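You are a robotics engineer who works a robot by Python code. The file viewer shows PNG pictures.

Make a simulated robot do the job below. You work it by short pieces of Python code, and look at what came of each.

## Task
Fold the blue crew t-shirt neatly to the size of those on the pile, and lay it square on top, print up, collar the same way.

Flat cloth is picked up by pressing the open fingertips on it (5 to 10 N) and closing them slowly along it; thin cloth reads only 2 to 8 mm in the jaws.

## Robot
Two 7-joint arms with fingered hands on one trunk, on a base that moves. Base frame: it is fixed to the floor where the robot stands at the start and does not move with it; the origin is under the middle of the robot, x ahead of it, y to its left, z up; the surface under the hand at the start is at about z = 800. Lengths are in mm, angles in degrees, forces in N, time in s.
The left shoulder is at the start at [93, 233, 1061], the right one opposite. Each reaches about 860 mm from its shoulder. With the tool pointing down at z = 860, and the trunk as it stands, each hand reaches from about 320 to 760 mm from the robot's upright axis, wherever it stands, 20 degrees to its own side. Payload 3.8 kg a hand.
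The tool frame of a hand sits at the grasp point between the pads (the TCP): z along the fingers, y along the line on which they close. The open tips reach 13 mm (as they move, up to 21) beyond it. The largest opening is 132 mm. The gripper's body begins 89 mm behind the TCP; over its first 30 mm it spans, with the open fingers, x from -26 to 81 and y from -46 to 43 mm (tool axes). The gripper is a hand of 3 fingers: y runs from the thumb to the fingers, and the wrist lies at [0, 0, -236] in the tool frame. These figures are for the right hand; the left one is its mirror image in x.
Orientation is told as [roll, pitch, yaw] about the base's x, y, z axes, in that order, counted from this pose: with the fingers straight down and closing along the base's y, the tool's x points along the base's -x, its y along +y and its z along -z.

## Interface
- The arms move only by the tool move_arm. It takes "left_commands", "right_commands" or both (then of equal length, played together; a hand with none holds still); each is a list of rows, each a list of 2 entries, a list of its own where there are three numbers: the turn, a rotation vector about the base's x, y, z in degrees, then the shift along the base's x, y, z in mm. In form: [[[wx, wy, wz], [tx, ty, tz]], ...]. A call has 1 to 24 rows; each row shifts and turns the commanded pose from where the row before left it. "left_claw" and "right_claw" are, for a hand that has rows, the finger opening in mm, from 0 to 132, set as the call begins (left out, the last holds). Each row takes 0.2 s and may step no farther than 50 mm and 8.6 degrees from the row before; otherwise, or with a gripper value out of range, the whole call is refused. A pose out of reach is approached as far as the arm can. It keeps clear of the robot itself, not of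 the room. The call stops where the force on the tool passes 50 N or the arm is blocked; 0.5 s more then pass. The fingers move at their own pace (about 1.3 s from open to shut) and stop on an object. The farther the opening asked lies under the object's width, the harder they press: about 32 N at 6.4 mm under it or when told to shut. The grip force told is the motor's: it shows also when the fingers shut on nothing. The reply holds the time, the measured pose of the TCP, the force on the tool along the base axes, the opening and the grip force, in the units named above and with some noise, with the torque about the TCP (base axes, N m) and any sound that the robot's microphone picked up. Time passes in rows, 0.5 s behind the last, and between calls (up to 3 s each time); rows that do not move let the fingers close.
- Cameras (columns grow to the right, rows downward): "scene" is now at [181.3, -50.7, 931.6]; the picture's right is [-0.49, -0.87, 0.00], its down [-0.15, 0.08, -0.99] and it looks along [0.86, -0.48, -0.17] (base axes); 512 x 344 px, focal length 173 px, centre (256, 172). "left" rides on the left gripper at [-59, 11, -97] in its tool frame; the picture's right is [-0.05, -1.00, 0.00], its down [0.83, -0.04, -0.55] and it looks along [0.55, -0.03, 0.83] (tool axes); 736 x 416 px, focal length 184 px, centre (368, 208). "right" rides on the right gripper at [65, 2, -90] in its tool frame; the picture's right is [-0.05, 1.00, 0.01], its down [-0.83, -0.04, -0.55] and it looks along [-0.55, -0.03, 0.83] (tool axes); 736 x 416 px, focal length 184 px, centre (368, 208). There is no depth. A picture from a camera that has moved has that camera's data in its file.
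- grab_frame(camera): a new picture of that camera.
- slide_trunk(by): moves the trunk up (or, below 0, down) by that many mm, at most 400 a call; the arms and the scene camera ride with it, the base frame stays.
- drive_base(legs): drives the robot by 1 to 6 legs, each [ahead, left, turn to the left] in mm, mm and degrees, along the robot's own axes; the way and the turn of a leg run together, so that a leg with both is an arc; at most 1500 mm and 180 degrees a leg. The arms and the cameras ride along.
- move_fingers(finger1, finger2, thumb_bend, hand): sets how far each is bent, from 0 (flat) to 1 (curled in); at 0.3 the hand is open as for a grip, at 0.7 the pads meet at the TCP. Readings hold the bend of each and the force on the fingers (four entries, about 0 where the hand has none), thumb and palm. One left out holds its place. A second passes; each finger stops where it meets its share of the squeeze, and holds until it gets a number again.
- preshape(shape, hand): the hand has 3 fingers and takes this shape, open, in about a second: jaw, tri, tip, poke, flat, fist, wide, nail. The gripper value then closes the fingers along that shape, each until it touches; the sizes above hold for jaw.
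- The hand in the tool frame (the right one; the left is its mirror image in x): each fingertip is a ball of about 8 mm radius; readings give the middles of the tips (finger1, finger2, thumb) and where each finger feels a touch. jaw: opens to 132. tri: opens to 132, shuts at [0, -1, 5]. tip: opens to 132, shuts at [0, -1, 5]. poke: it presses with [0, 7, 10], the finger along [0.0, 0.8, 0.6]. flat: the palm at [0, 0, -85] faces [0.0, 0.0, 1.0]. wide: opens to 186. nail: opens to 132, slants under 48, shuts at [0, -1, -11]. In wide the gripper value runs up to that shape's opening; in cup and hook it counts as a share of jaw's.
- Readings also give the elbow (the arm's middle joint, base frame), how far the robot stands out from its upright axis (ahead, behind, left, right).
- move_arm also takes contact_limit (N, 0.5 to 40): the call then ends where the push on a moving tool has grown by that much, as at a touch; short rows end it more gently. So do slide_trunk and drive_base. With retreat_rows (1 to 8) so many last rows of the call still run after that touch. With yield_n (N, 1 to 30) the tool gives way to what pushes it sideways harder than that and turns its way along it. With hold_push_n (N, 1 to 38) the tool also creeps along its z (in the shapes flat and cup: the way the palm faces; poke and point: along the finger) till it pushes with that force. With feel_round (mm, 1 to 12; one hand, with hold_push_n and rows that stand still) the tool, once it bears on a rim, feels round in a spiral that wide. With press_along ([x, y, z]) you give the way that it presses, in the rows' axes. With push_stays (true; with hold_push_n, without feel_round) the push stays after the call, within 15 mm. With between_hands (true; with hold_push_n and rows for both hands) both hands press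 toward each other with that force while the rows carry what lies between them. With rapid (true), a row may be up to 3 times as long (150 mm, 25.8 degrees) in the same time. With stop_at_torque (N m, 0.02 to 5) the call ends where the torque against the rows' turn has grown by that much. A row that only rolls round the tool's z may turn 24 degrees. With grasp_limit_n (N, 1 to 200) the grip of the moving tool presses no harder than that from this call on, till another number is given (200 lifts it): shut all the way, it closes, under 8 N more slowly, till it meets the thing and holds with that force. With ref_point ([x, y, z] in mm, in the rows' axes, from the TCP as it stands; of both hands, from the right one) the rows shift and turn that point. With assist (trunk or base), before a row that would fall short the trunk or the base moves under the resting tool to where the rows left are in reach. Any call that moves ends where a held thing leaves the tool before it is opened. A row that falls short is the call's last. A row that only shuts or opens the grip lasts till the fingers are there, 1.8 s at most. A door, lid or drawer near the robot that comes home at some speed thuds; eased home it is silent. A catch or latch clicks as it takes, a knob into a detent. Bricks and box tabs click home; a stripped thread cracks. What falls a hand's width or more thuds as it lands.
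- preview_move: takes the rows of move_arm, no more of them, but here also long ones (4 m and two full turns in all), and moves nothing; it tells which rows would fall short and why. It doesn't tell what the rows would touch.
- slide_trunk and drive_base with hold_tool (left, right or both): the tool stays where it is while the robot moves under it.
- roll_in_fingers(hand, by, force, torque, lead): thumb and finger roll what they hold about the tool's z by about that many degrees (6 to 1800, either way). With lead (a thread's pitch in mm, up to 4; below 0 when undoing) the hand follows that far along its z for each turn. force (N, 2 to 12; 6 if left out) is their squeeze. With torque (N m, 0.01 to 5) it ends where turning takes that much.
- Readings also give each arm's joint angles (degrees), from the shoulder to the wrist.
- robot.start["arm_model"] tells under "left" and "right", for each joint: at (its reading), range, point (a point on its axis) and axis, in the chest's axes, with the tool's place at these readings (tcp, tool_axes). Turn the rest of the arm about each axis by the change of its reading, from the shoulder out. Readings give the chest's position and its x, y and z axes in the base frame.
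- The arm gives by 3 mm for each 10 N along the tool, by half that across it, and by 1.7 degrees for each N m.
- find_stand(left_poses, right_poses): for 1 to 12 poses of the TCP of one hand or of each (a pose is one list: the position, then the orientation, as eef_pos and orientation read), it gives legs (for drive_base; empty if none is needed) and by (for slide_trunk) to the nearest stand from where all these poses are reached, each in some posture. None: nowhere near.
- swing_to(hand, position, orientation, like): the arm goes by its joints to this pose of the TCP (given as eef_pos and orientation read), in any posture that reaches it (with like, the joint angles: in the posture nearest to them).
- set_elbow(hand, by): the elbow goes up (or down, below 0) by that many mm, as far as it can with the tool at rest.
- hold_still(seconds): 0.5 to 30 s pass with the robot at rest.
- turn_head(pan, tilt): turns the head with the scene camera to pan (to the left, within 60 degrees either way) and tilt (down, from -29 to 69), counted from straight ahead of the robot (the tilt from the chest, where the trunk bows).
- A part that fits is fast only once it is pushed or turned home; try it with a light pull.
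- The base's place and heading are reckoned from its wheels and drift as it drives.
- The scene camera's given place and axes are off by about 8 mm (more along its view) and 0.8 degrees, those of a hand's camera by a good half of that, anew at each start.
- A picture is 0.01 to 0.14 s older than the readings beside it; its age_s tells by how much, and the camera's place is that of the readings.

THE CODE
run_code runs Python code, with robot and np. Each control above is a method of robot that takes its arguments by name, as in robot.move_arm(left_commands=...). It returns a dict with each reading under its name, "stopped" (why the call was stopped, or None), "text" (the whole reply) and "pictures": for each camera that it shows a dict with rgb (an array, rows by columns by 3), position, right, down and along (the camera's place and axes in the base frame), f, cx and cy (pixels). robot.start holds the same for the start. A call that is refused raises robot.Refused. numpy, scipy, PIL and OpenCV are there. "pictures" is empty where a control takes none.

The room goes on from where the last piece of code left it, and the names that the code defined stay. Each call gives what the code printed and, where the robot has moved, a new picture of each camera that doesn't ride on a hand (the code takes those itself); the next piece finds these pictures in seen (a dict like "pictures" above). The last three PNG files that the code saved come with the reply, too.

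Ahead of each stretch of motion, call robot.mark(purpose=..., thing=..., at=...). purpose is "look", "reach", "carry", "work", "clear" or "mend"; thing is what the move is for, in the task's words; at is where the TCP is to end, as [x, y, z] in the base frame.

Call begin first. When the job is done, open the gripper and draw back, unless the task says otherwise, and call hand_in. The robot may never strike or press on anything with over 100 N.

Request:
begin()

```text
The code runs in /workdir/runs/start0.
clock: 0.0
left_eef_pos: [478.1, -0.9, 1020.7]
left_orientation: [0.2, 0.1, 0.4]
left_force: [0.0, 0.0, 0.0]
left_wrist_torque: [0.0, 0.0, 0.0]
left_width: 131.9
left_gripper_force: 0.1
left_shape: jaw
left_bend: [0.3, 0.3, 0.3]
left_finger forces: [0.0, 0.0, 0.0, 0.0, 0.1, 0.1]
left_fingertips: [[-11.8, 73.9, 5.0], [11.8, 73.4, 4.8], [-0.2, -74.9, 4.3]]
left_joint angles: [132.3, 41.0, -64.0, 86.6, -73.3, 107.2, -10.3]
left_elbow: [397.9, 270.1, 1161.9]
right_eef_pos: [358.6, -489.8, 1099.5]
right_orientation: [0.2, 0.2, -0.2]
right_force: [0.0, 0.0, 0.0]
right_wrist_torque: [0.0, 0.0, 0.0]
right_width: 131.9
right_gripper_force: 0.1
right_shape: jaw
right_bend: [0.3, 0.3, 0.3]
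right_finger forces: [0.1, 0.0, 0.0, 0.1, 0.0, 0.0]
right_fingertips: [[11.8, 74.3, 5.0], [-11.4, 74.5, 5.8], [0.3, -75.1, 4.0]]
right_joint angles: [50.8, 146.7, -24.7, 90.8, -38.8, 94.6, 84.6]
right_elbow: [68.0, -443.2, 1290.1]
trunk travel left (down, up): [-350.0, 132.0]
robot x, y, heading: [2.9, -2.5, -0.0]
stands out: [560.0, 280.0, 340.0, 580.0]
chest position: [46.5, -0.1, 1049.1]
chest axes: [[0.874, 0.0, -0.4859], [0.0, 1.0, 0.0], [0.4859, 0.0, 0.874]]
head pan, tilt: [-29.4, 9.8]
at 0 s; pictures: scene
```

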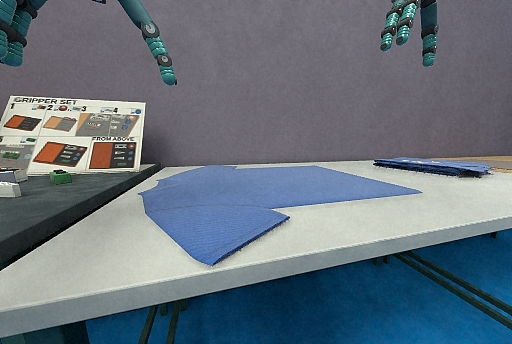

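```python
from PIL import Image
import json
print(robot.start.keys())
for k,v in robot.start.items():
    if k not in('pictures','text'): print(k, v)
def save(p,name,s=2):
    im=Image.fromarray(p['rgb']); im=im.resize((im.width*s,im.height*s),Image.LANCZOS); im.save(name)
P={}
for c in ['scene','left','right']:
    r=robot.grab_frame(camera=c)
    p=r['pictures'][c]; P[c]=p
    print(c,{k:v for k,v in p.items() if k!='rgb'})
    save(p,c+'0.png',2 if c!='scene' else 3)
```

```text
dict_keys(['stopped', 'text', 'clock', 'left_eef_pos', 'left_orientation', 'left_force', 'left_wrist_torque', 'left_width', 'left_gripper_force', 'left_shape', 'left_bend', 'left_finger forces', 'left_fingertips', 'left_joint angles', 'left_elbow', 'right_eef_pos', 'right_orientation', 'right_force', 'right_wrist_torque', 'right_width', 'right_gripper_force', 'right_shape', 'right_bend', 'right_finger forces', 'right_fingertips', 'right_joint angles', 'right_elbow', 'trunk travel left (down, up)', 'robot x, y, heading', 'stands out', 'chest position', 'chest axes', 'head pan, tilt', 'pictures', 'arm_model'])
stopped None
clock 0.0
left_eef_pos [478.1, -0.9, 1020.7]
left_orientation [0.2, 0.1, 0.4]
left_force [0.0, 0.0, 0.0]
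left_wrist_torque [0.0, 0.0, 0.0]
left_width 131.9
left_gripper_force 0.1
left_shape jaw
left_bend [0.3, 0.3, 0.3]
left_finger forces [0.0, 0.0, 0.0, 0.0, 0.1, 0.1]
left_fingertips [[-11.8, 73.9, 5.0], [11.8, 73.4, 4.8], [-0.2, -74.9, 4.3]]
left_joint angles [132.3, 41.0, -64.0, 86.6, -73.3, 107.2, -10.3]
left_elbow [397.9, 270.1, 1161.9]
right_eef_pos [358.6, -489.8, 1099.5]
right_orientation [0.2, 0.2, -0.2]
right_force [0.0, 0.0, 0.0]
right_wrist_torque [0.0, 0.0, 0.0]
right_width 131.9
right_gripper_force 0.1
right_shape jaw
right_bend [0.3, 0.3, 0.3]
right_finger forces [0.1, 0.0, 0.0, 0.1, 0.0, 0.0]
right_fingertips [[11.8, 74.3, 5.0], [-11.4, 74.5, 5.8], [0.3, -75.1, 4.0]]
right_joint angles [50.8, 146.7, -24.7, 90.8, -38.8, 94.6, 84.6]
right_elbow [68.0, -443.2, 1290.1]
trunk travel left (down, up) [-350.0, 132.0]
robot x, y, heading [2.9, -2.5, -0.0]
stands out [560.0, 280.0, 340.0, 580.0]
chest position [46.5, -0.1, 1049.1]
chest axes [[0.874, 0.0, -0.4859], [0.0, 1.0, 0.0], [0.4859, 0.0, 0.874]]
head pan, tilt [-29.4, 9.8]
arm_model {'left': {'at': [132.32, 41.01, -63.99, 86.61, -73.32, 107.18, -10.27], 'range': [[-66.0, 170.0], [-23.0, 147.0], [-147.0, 147.0], [2.0, 144.0], [-164.0, 164.0], [-115.0, 115.0], [-172.0, 172.0]], 'point': [[20.0, 173.9, 0.0], [35.1, 232.8, 32.6], [100.5, 252.5, 101.1], [252.4, 270.4, 269.7], [273.7, 188.5, 322.6], [276.3, -1.6, 391.7], [303.0, -1.5, 343.6]], 'axis': [[0.0, -0.9553, -0.2955], [-0.6732, -0.2185, 0.7064], [-0.6764, -0.2039, -0.7077], [0.736, -0.222, -0.6395], [-0.0133, 0.9398, -0.3416], [0.8596, 0.1852, 0.4762], [-0.4841, -0.003, 0.875]], 'slides': [False, False, False, False, False, False, False], 'tcp': [390.8, -0.9, 184.9], 'tool_axes': [[-0.875, -0.0071, -0.4841], [-0.0077, 1.0, -0.0008], [0.4841, 0.003, -0.875]]},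 'right': {'at': [50.81, 146.7, -24.7, 90.78, -38.75, 94.56, 84.58], 'range': [[-66.0, 170.0], [-23.0, 147.0], [-147.0, 147.0], [2.0, 144.0], [-164.0, 164.0], [-115.0, 115.0], [-172.0, 172.0]], 'point': [[20.0, -173.9, 0.0], [35.8, -240.7, 7.2], [-11.9, -300.5, 66.4], [-98.8, -443.2, 221.0], [-34.0, -470.8, 291.5], [134.1, -490.6, 402.5], [160.7, -490.4, 354.3]], 'axis': [[0.0, -0.9553, 0.2955], [-0.6319, -0.2291, -0.7405], [-0.4931, -0.6183, 0.612], [-0.2793, 0.7788, 0.5617], [0.8305, -0.0977, 0.5483], [0.0839, 0.9952, 0.0503], [0.4829, 0.0035, -0.8757]], 'slides': [False, False, False, False, False, False, False], 'tcp': [248.2, -489.7, 195.5], 'tool_axes': [[-0.8757, 0.0033, -0.4829], [0.0012, 1.0, 0.0047], [0.4829, 0.0035, -0.8757]]}}
scene {'position': array([181.3, -50.7, 931.6]), 'right': array([-0.4916, -0.8708,  0.    ]), 'down': array([-0.1479,  0.0835, -0.9855]), 'along': array([ 0.8582, -0.4844, -0.1699]), 'f': 172.6, 'cx': 256.0, 'cy': 172.0, 'age_s': 0.036}
left {'position': array([ 535.4,   11.8, 1117.7]), 'right': array([ 0.0525, -0.9986, -0.0022]), 'down': array([-0.831 , -0.0449,  0.5544]), 'along': array([-0.5538, -0.0274, -0.8322]), 'f': 183.8, 'cx': 368.0, 'cy': 208.0, 'age_s': 0.045}
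right {'position': array([ 295.4, -487.9, 1189.9]), 'right': array([ 0.0552,  0.9985, -0.0028]), 'down': array([ 0.8339, -0.0445,  0.5502]), 'along': array([ 0.5492, -0.0327, -0.8351]), 'f': 183.8, 'cx': 368.0, 'cy': 208.0, 'age_s': 0.052}
at 0 s; pictures: scene0.png, left0.png, right0.png
```

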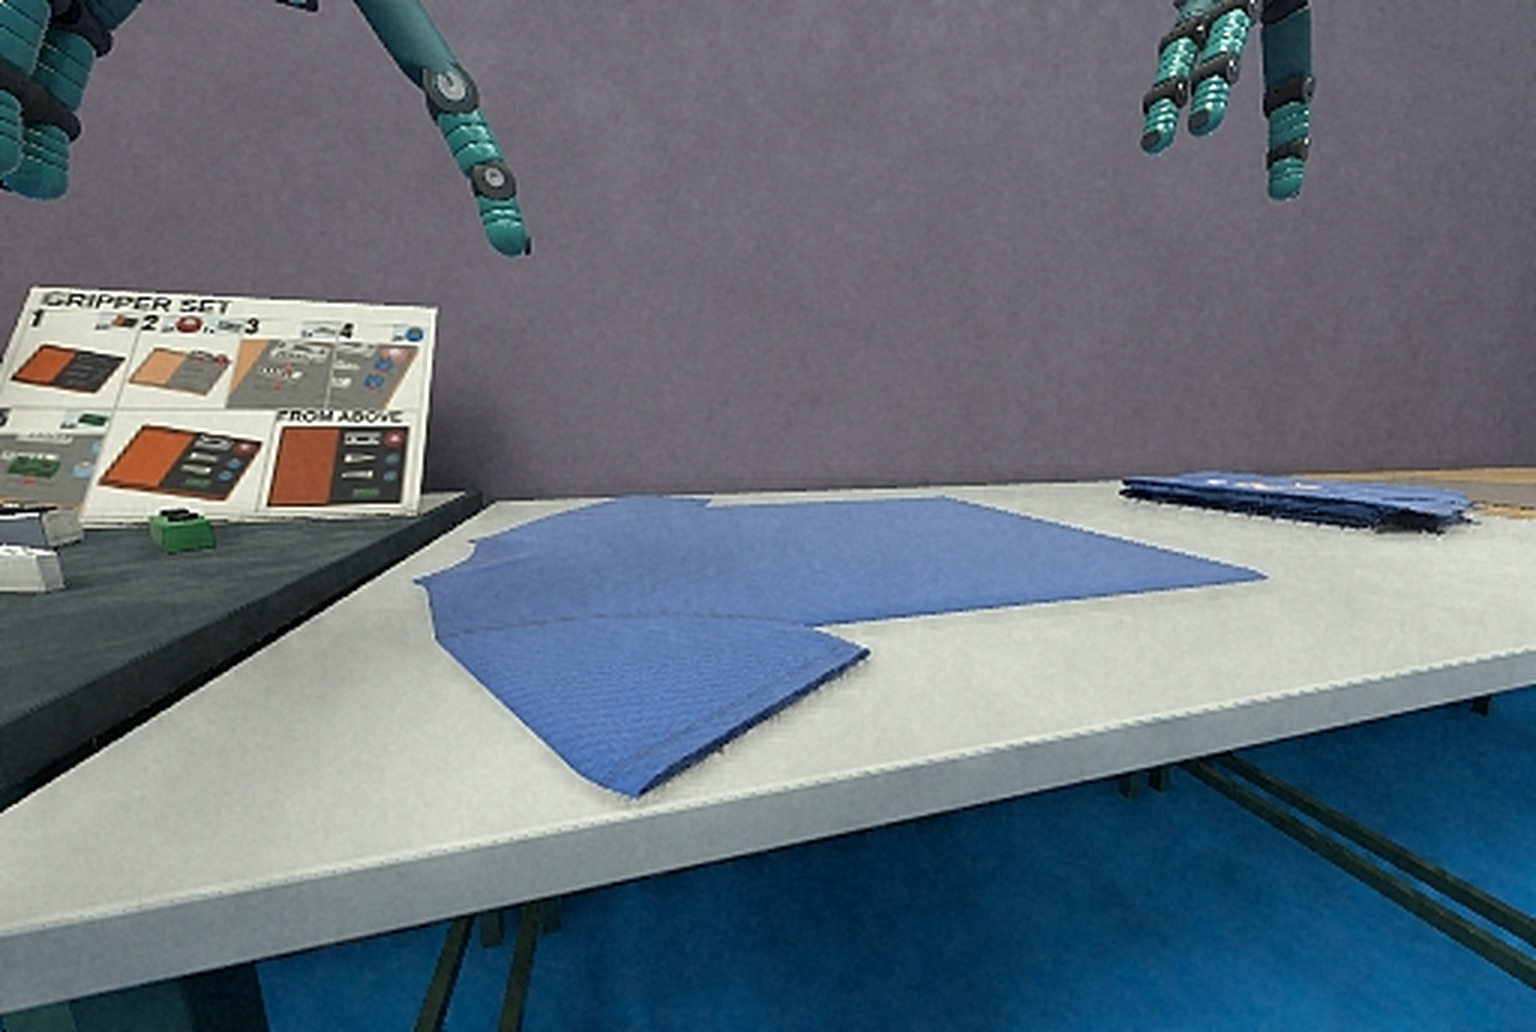

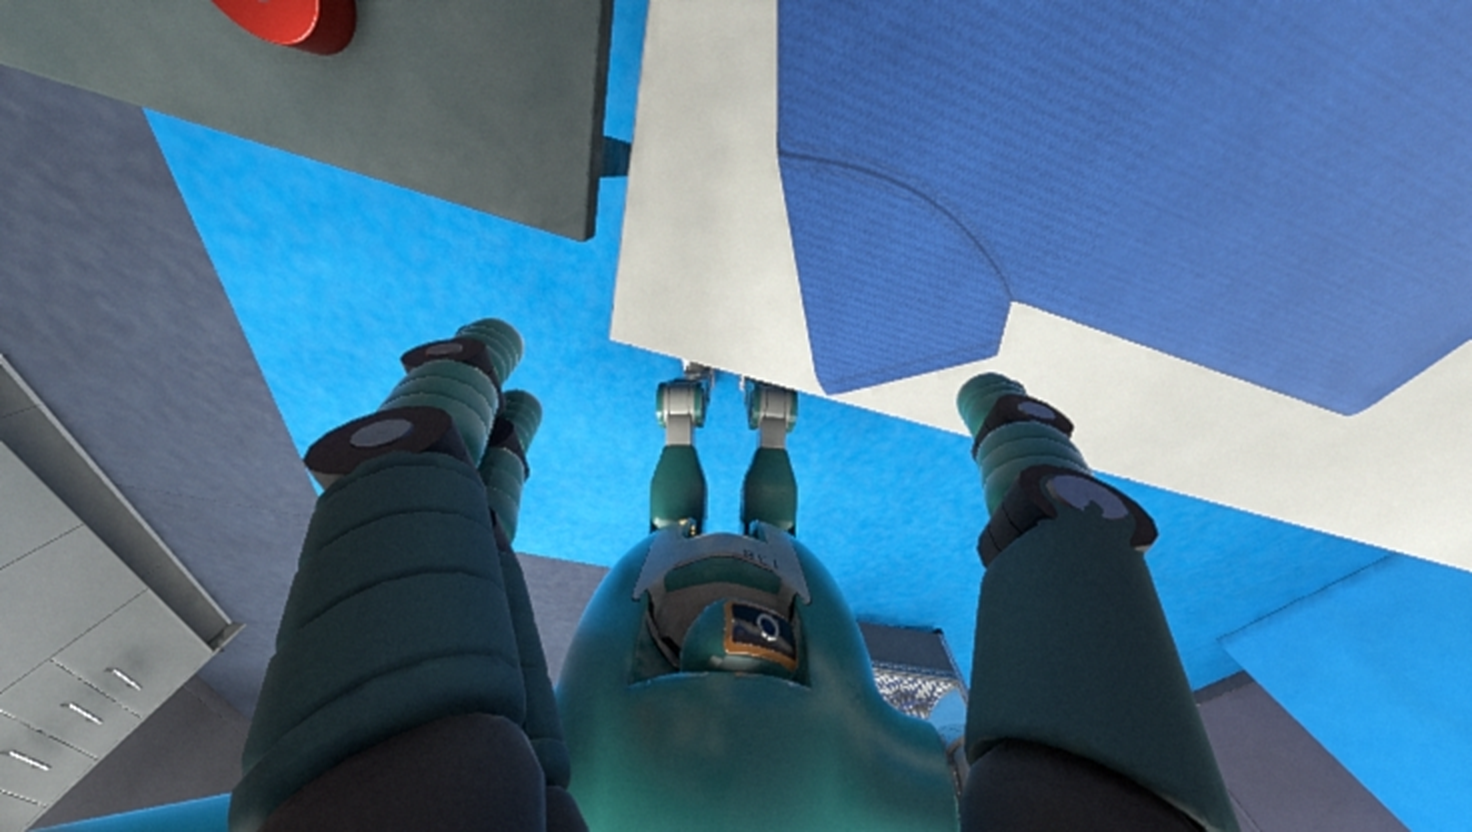

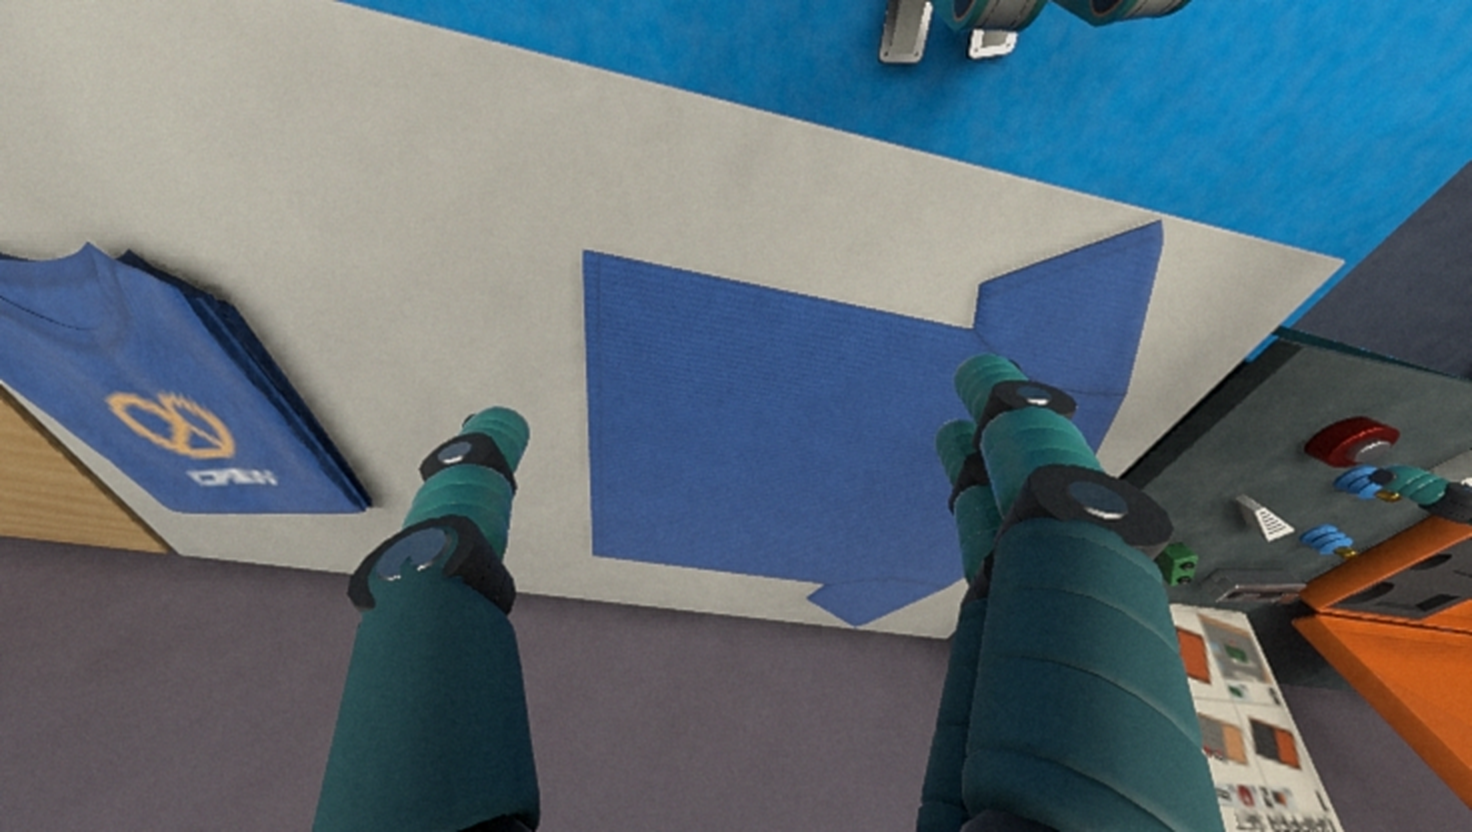

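```python
import cv2
def proj(p,X):
    X=np.asarray(X,float); d=X-p['position']
    z=d@p['along']
    return np.stack([p['cx']+p['f']*(d@p['right'])/z, p['cy']+p['f']*(d@p['down'])/z],-1), z
def ray(p,u,v):
    return p['along']+p['right']*(u-p['cx'])/p['f']+p['down']*(v-p['cy'])/p['f']
def bp(p,u,v,z=800):
    d=ray(p,u,v); t=(z-p['position'][2])/d[2]; return p['position']+t*d
def ortho(p,z=800,xr=(100,1200),yr=(-1200,300),res=1.0,grid=True):
    xs=np.arange(xr[1],xr[0],-res); ys=np.arange(yr[1],yr[0],-res)
    Y,X=np.meshgrid(ys,xs)
    uv,zz=proj(p,np.stack([X,Y,np.full_like(X,z)],-1))
    uv[zz<=1]=-100
    im=cv2.remap(np.ascontiguousarray(p['rgb']),(uv[...,0]-0.5).astype(np.float32),(uv[...,1]-0.5).astype(np.float32),cv2.INTER_CUBIC)
    if grid:
        ov=im.copy()
        for x in range(int(np.ceil(xr[0]/100)*100),xr[1]+1,100):
            r=int((xr[1]-x)/res); cv2.line(ov,(0,r),(im.shape[1],r),(255,255,0),1); cv2.putText(im,str(x),(2,r-2),0,0.5,(255,0,0),1);cv2.putText(ov,str(x),(2,r-2),0,0.5,(255,0,0),1)
        for y in range(int(np.ceil(yr[0]/100)*100),yr[1]+1,100):
            c=int((yr[1]-y)/res); cv2.line(ov,(c,0),(c,im.shape[0]),(255,255,0),1); cv2.putText(im,str(y),(c+2,14),0,0.5,(255,0,0),1);cv2.putText(ov,str(y),(c+2,14),0,0.5,(255,0,0),1)
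        im=cv2.addWeighted(im,0.7,ov,0.3,0)
    return im
for c in P: Image.fromarray(ortho(P[c])).save('o_'+c+'.png')
```

```text
at 0 s; pictures: o_scene.png, o_left.png, o_right.png
```

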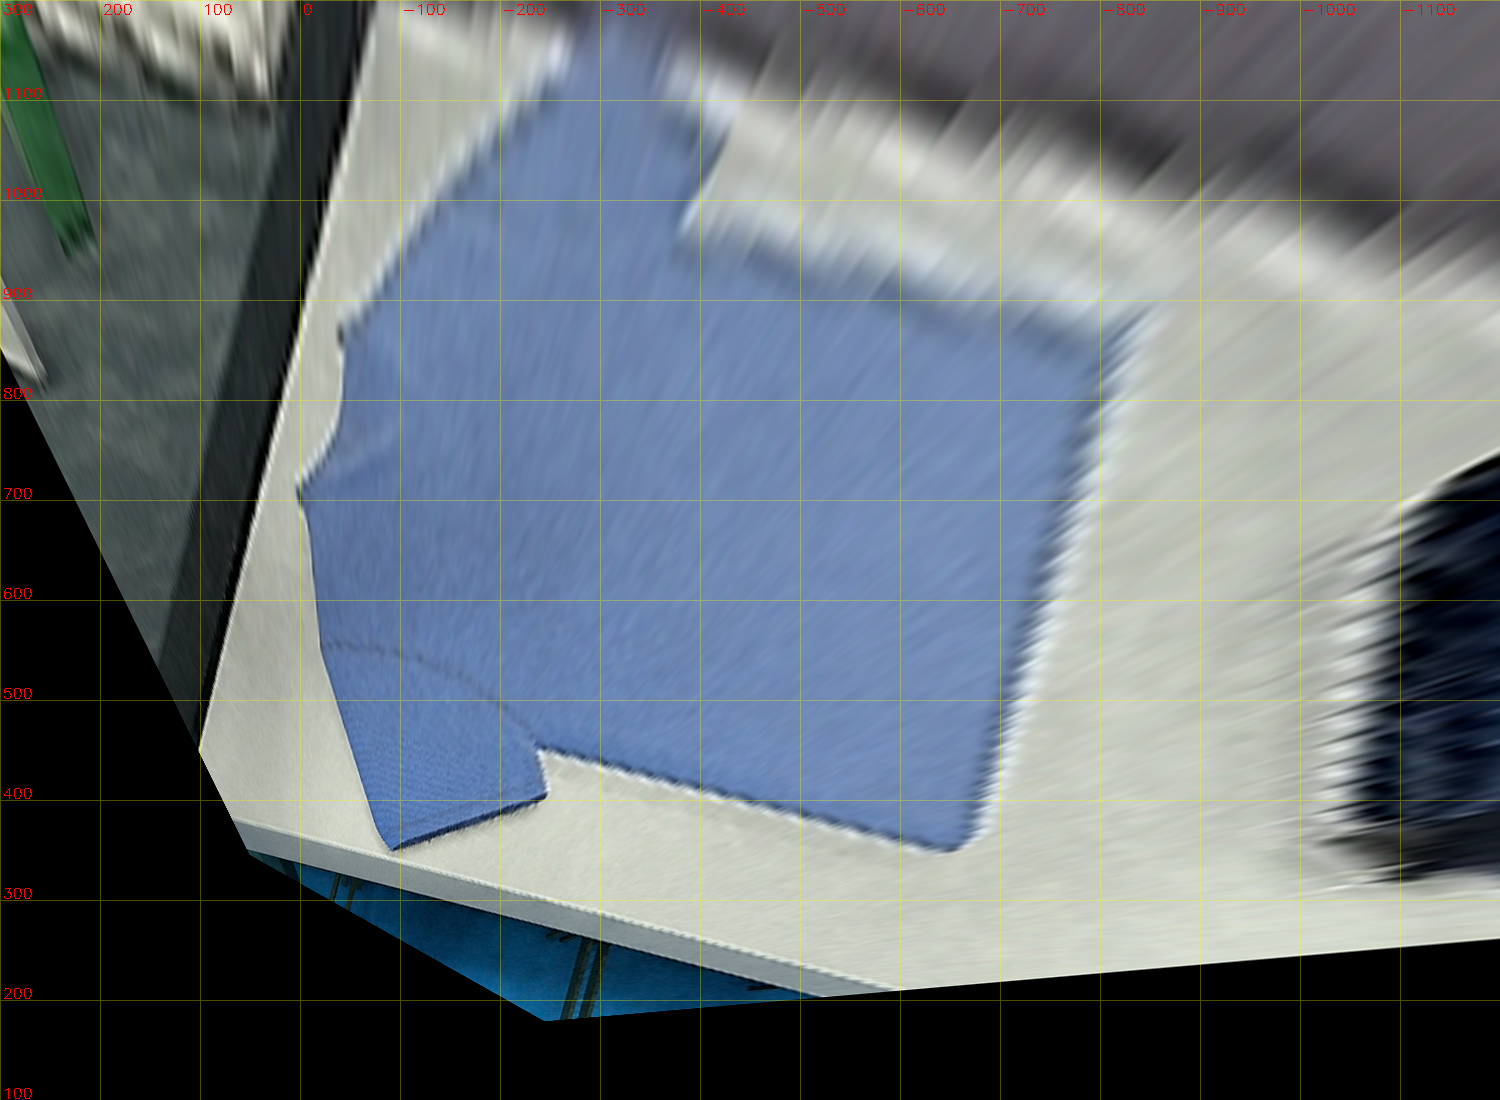

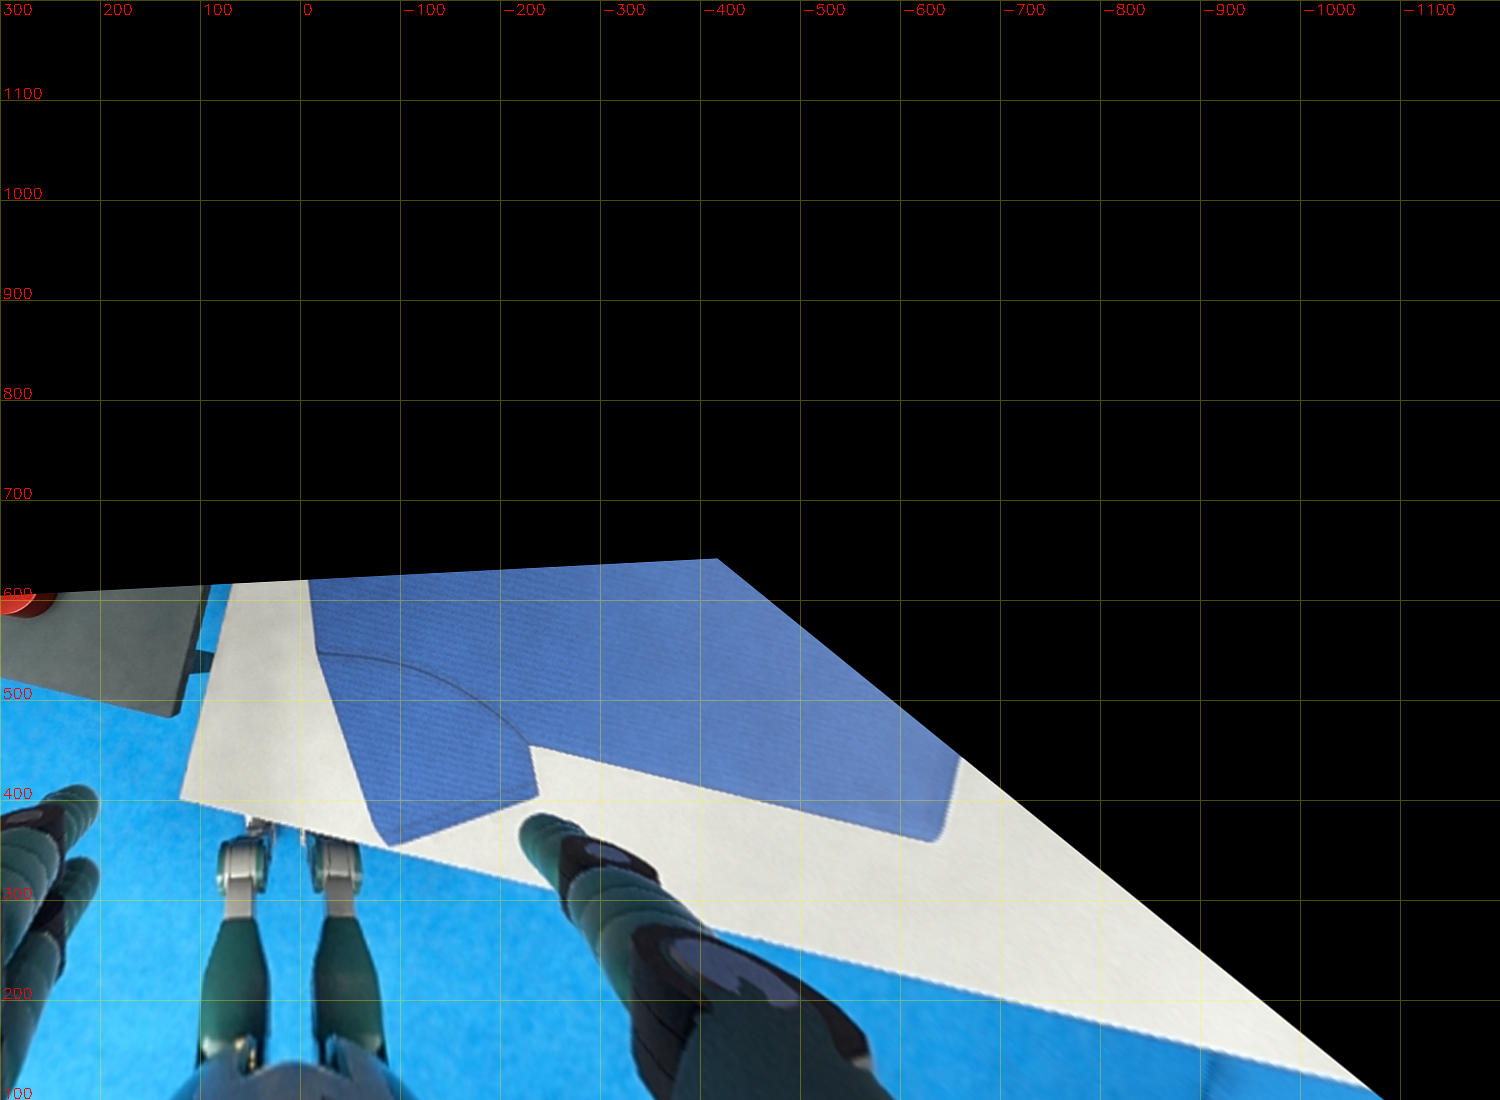

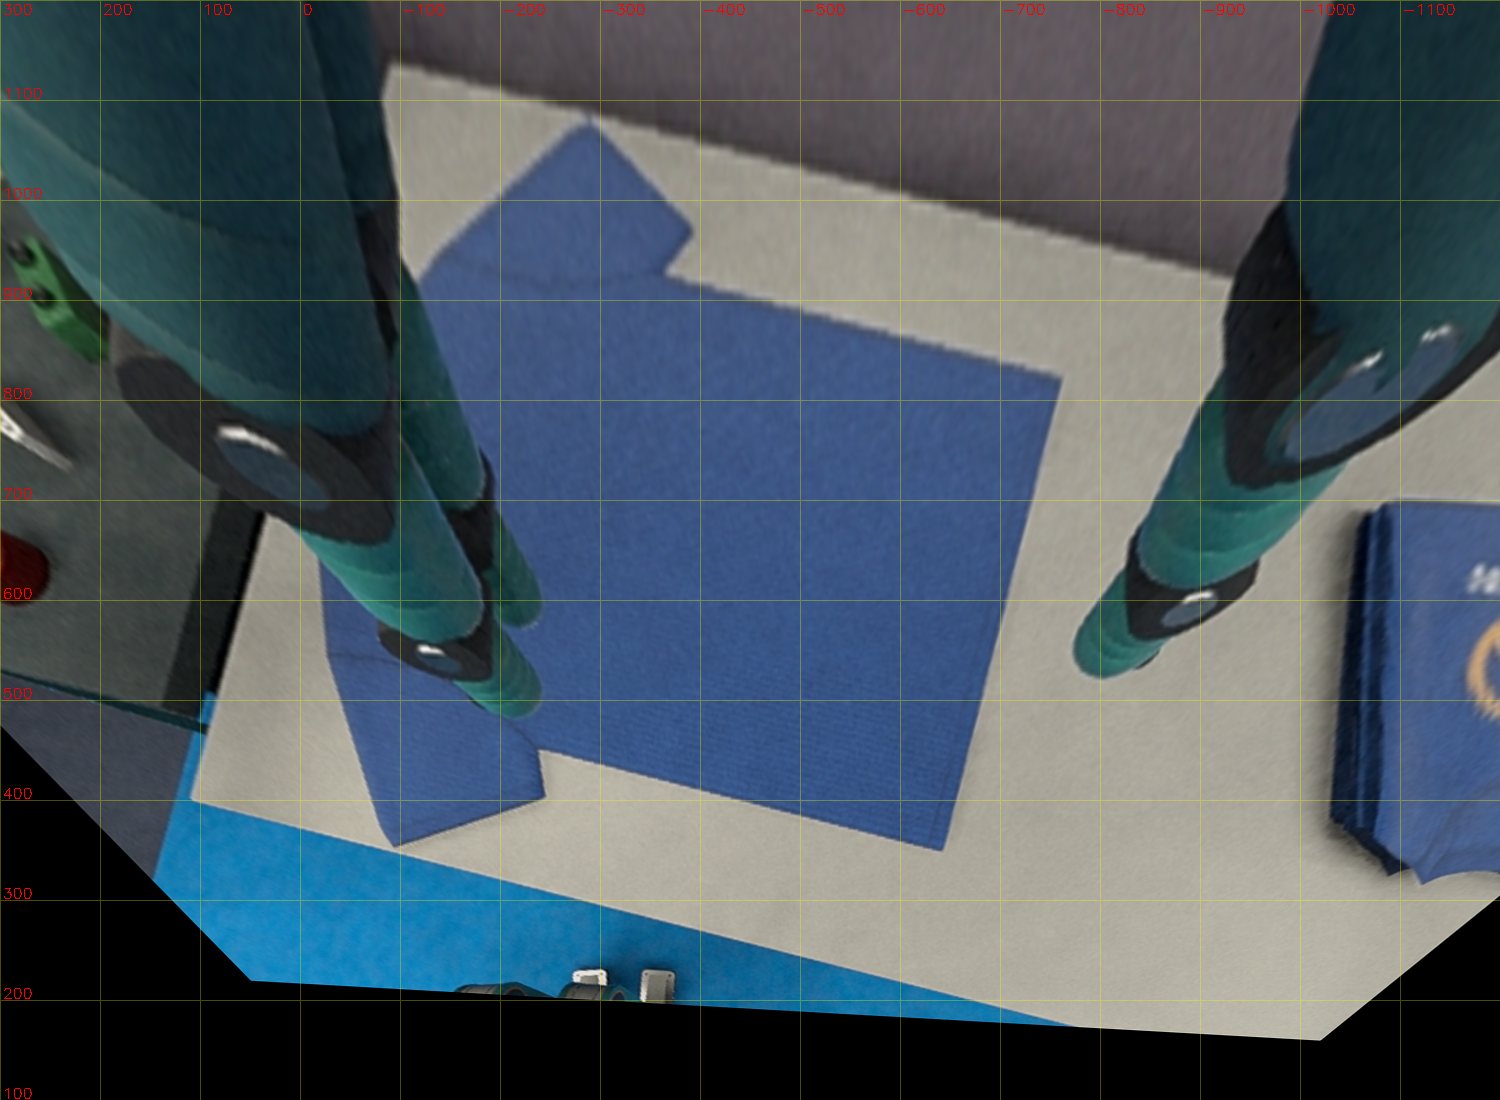

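```python
Image.fromarray(ortho(P['right'],z=835,xr=(150,900),yr=(-1500,-800),res=0.6)).save('a.png')
im=Image.fromarray(P['right']['rgb']).crop((0,100,240,300)).resize((1440,1200),Image.LANCZOS); im.save('b.png')
im=Image.fromarray(P['scene']['rgb']).crop((352,130,512,210)).resize((1440,720),Image.LANCZOS); im.save('c.png')
```

```text
at 0 s; pictures: a.png, b.png, c.png
```

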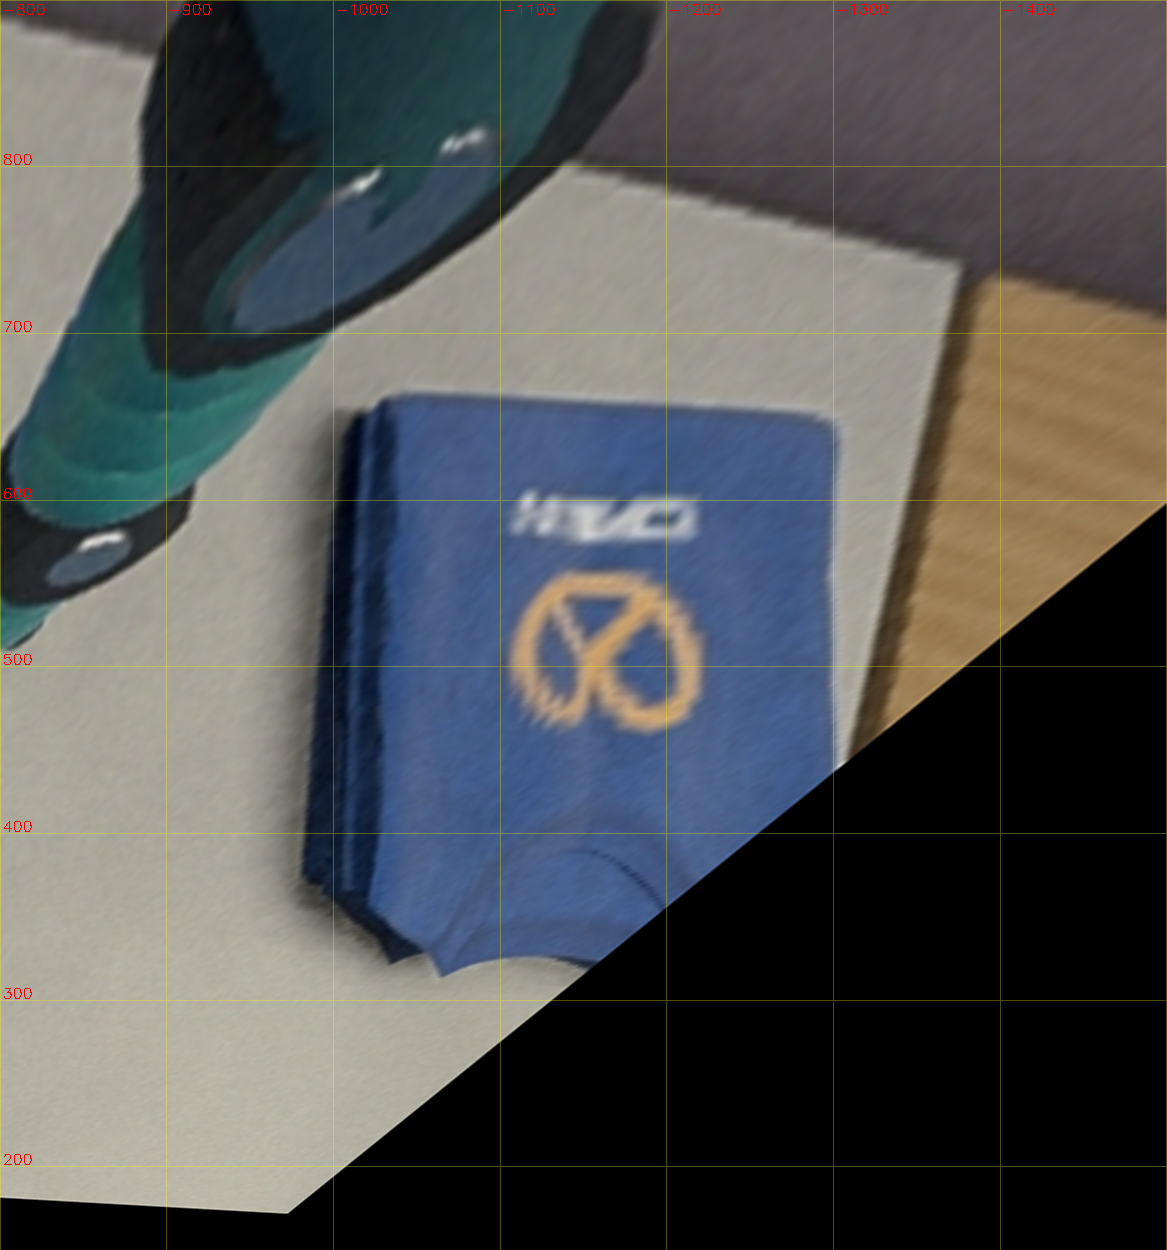

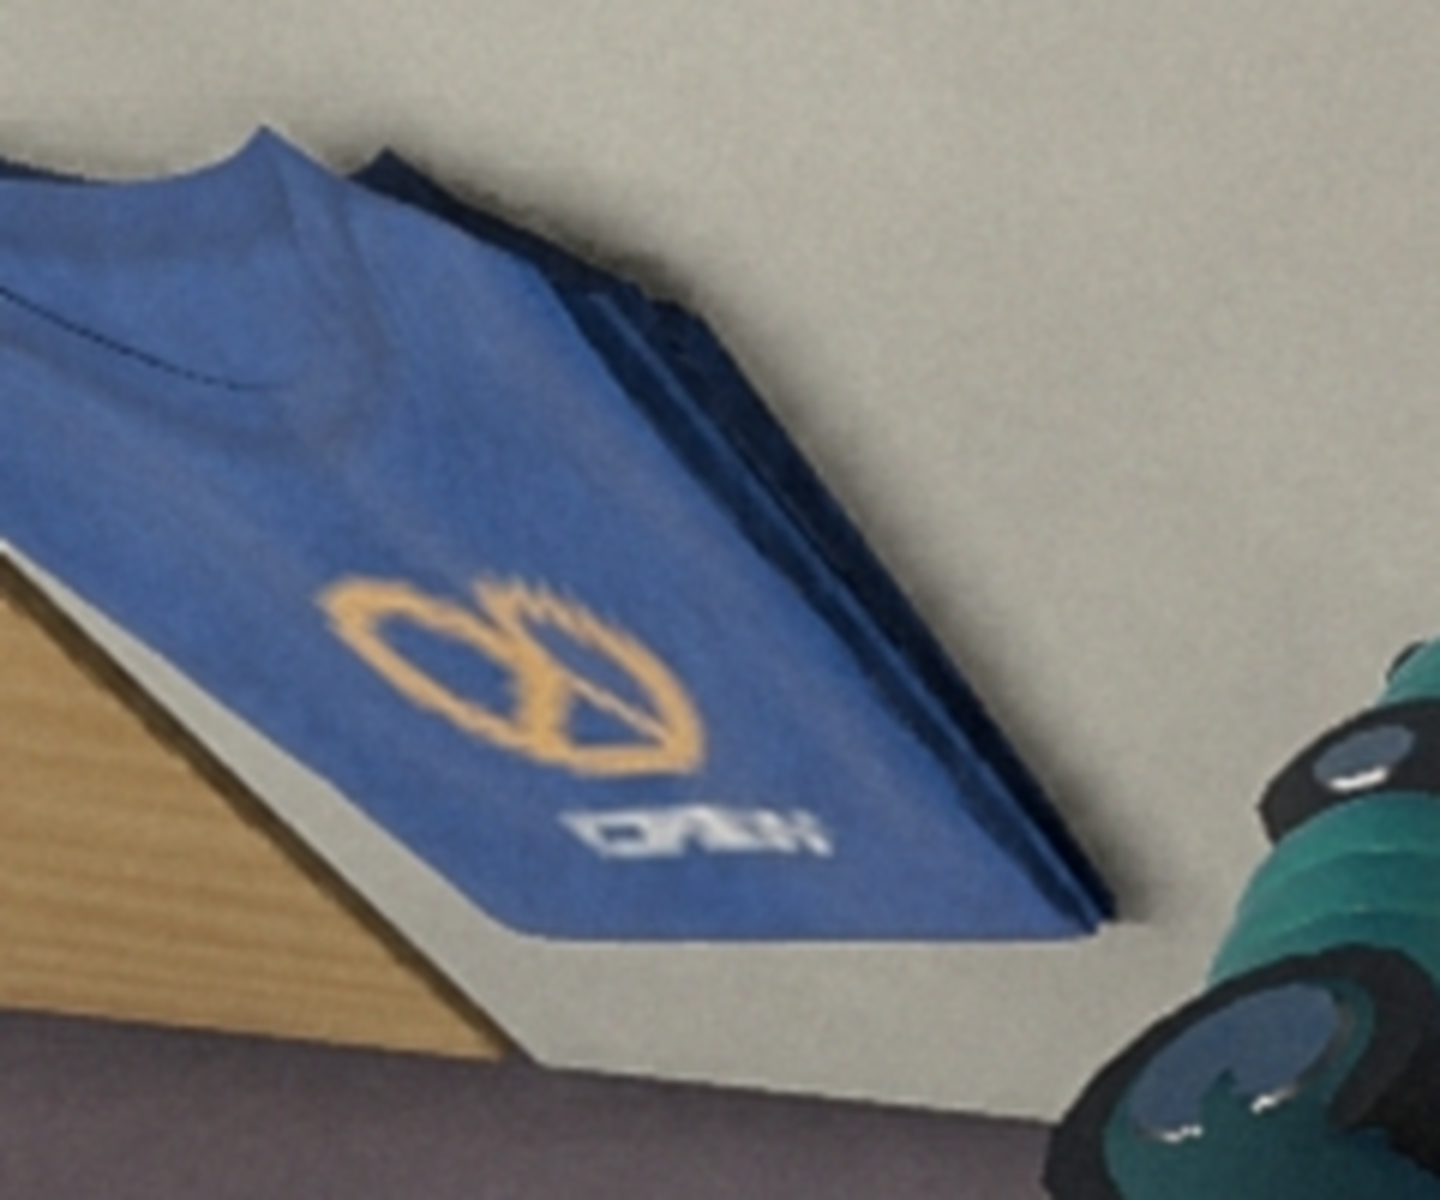

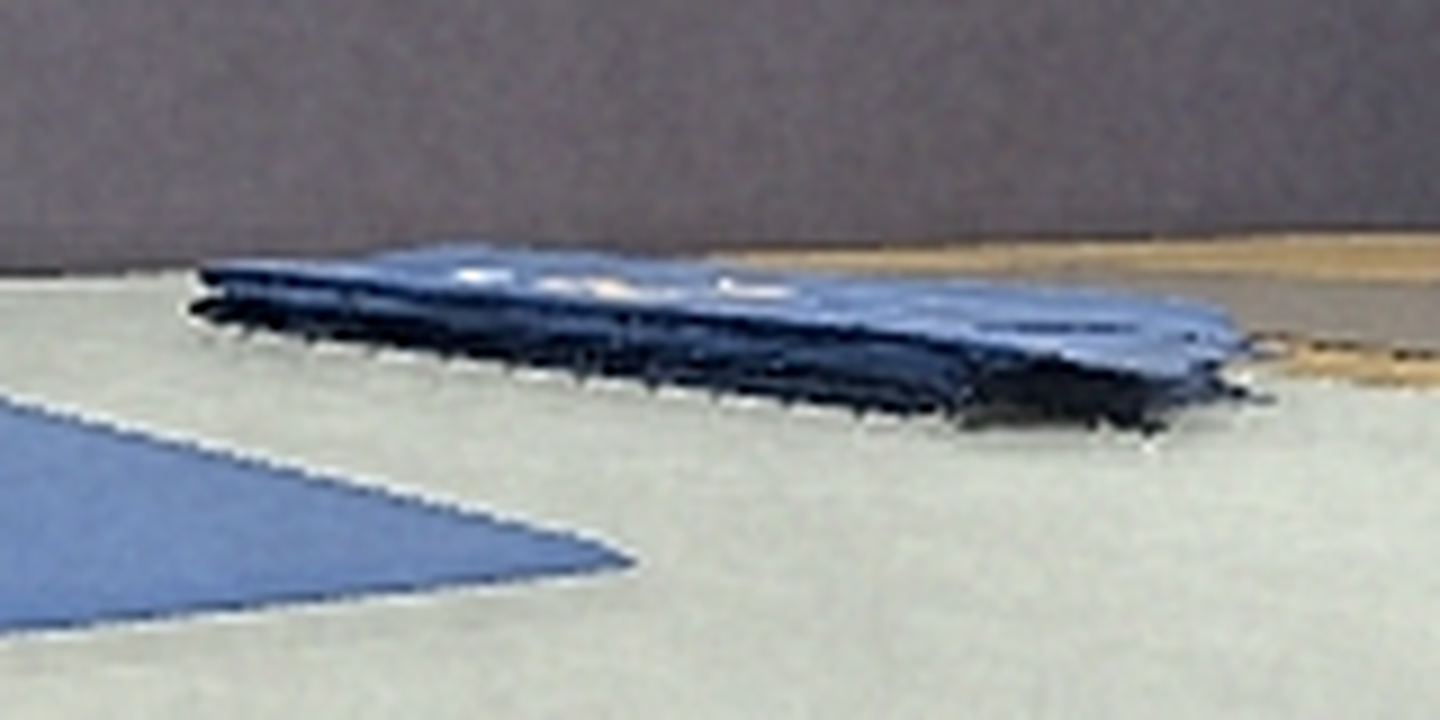

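```python
from scipy.spatial.transform import Rotation as Rot
TH=-14.3
def T(u,v,z=800):
    c,s=np.cos(np.radians(TH)),np.sin(np.radians(TH)); return np.array([c*u-s*v,s*u+c*v,z])
def Ti(p):
    c,s=np.cos(np.radians(TH)),np.sin(np.radians(TH)); p=np.asarray(p,float); return np.stack([c*p[...,0]+s*p[...,1],-s*p[...,0]+c*p[...,1],p[...,2]],-1)
def pose(u,v,z,yaw=90,tilt=0,side=0):
    # tilt>0: fingers point away from the robot (+u); side>0: fingers point to +v
    R=Rot.from_euler('z',TH,degrees=True)*Rot.from_euler('y',-tilt,degrees=True)*Rot.from_euler('x',side,degrees=True)*Rot.from_euler('z',yaw,degrees=True)
    return list(T(u,v,z))+list(R.as_euler('xyz',degrees=True))
def fs(L=None,R=None):
    kw={}
    if L: kw['left_poses']=[[float(a) for a in p] for p in L]
    if R: kw['right_poses']=[[float(a) for a in p] for p in R]
    try:
        r=robot.find_stand(**kw); print(r['text'])
    except robot.Refused as e: print('refused',e)
fs([pose(400,-40,815),pose(810,-40,830)],[pose(510,-510,815),pose(700,-510,830)])
fs([pose(1085,-40,815),pose(670,-40,830)],[pose(970,-510,815),pose(790,-510,830)])
fs([pose(1085,-40,815,0,35),pose(670,-40,830,0,35)],[pose(970,-510,815,0,35),pose(790,-510,830,0,35)])
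fs([pose(870,-40,815),pose(450,-40,830)],[pose(750,-510,815),pose(570,-510,830)])
```

```text
legs: [[150.0, -525.0, 0.0], [0.0, 0.0, -30.0]]
by: 100.0
legs: None
by: None
legs: None
by: None
legs: [[150.0, -525.0, 0.0], [0.0, 0.0, -15.0]]
by: 100.0
at 0 s; pictures: scene
```

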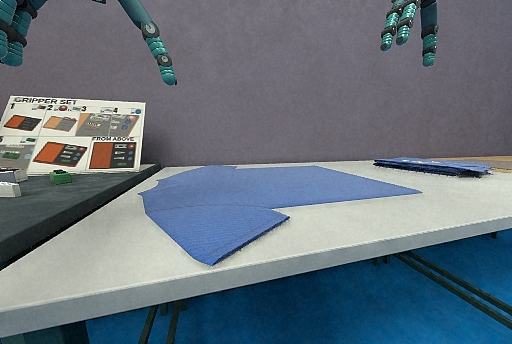

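```python
Image.fromarray(ortho(P['left'],z=0,xr=(-2500,900),yr=(-2500,1500),res=3)).save('a.png')
Image.fromarray(P['left']['rgb']).crop((250,160,550,416)).resize((1500,1280),Image.LANCZOS).save('b.png')
Image.fromarray(P['scene']['rgb']).crop((0,200,512,344)).resize((1536,432),Image.LANCZOS).save('c.png')
```

```text
at 0 s; pictures: a.png, b.png, c.png
```

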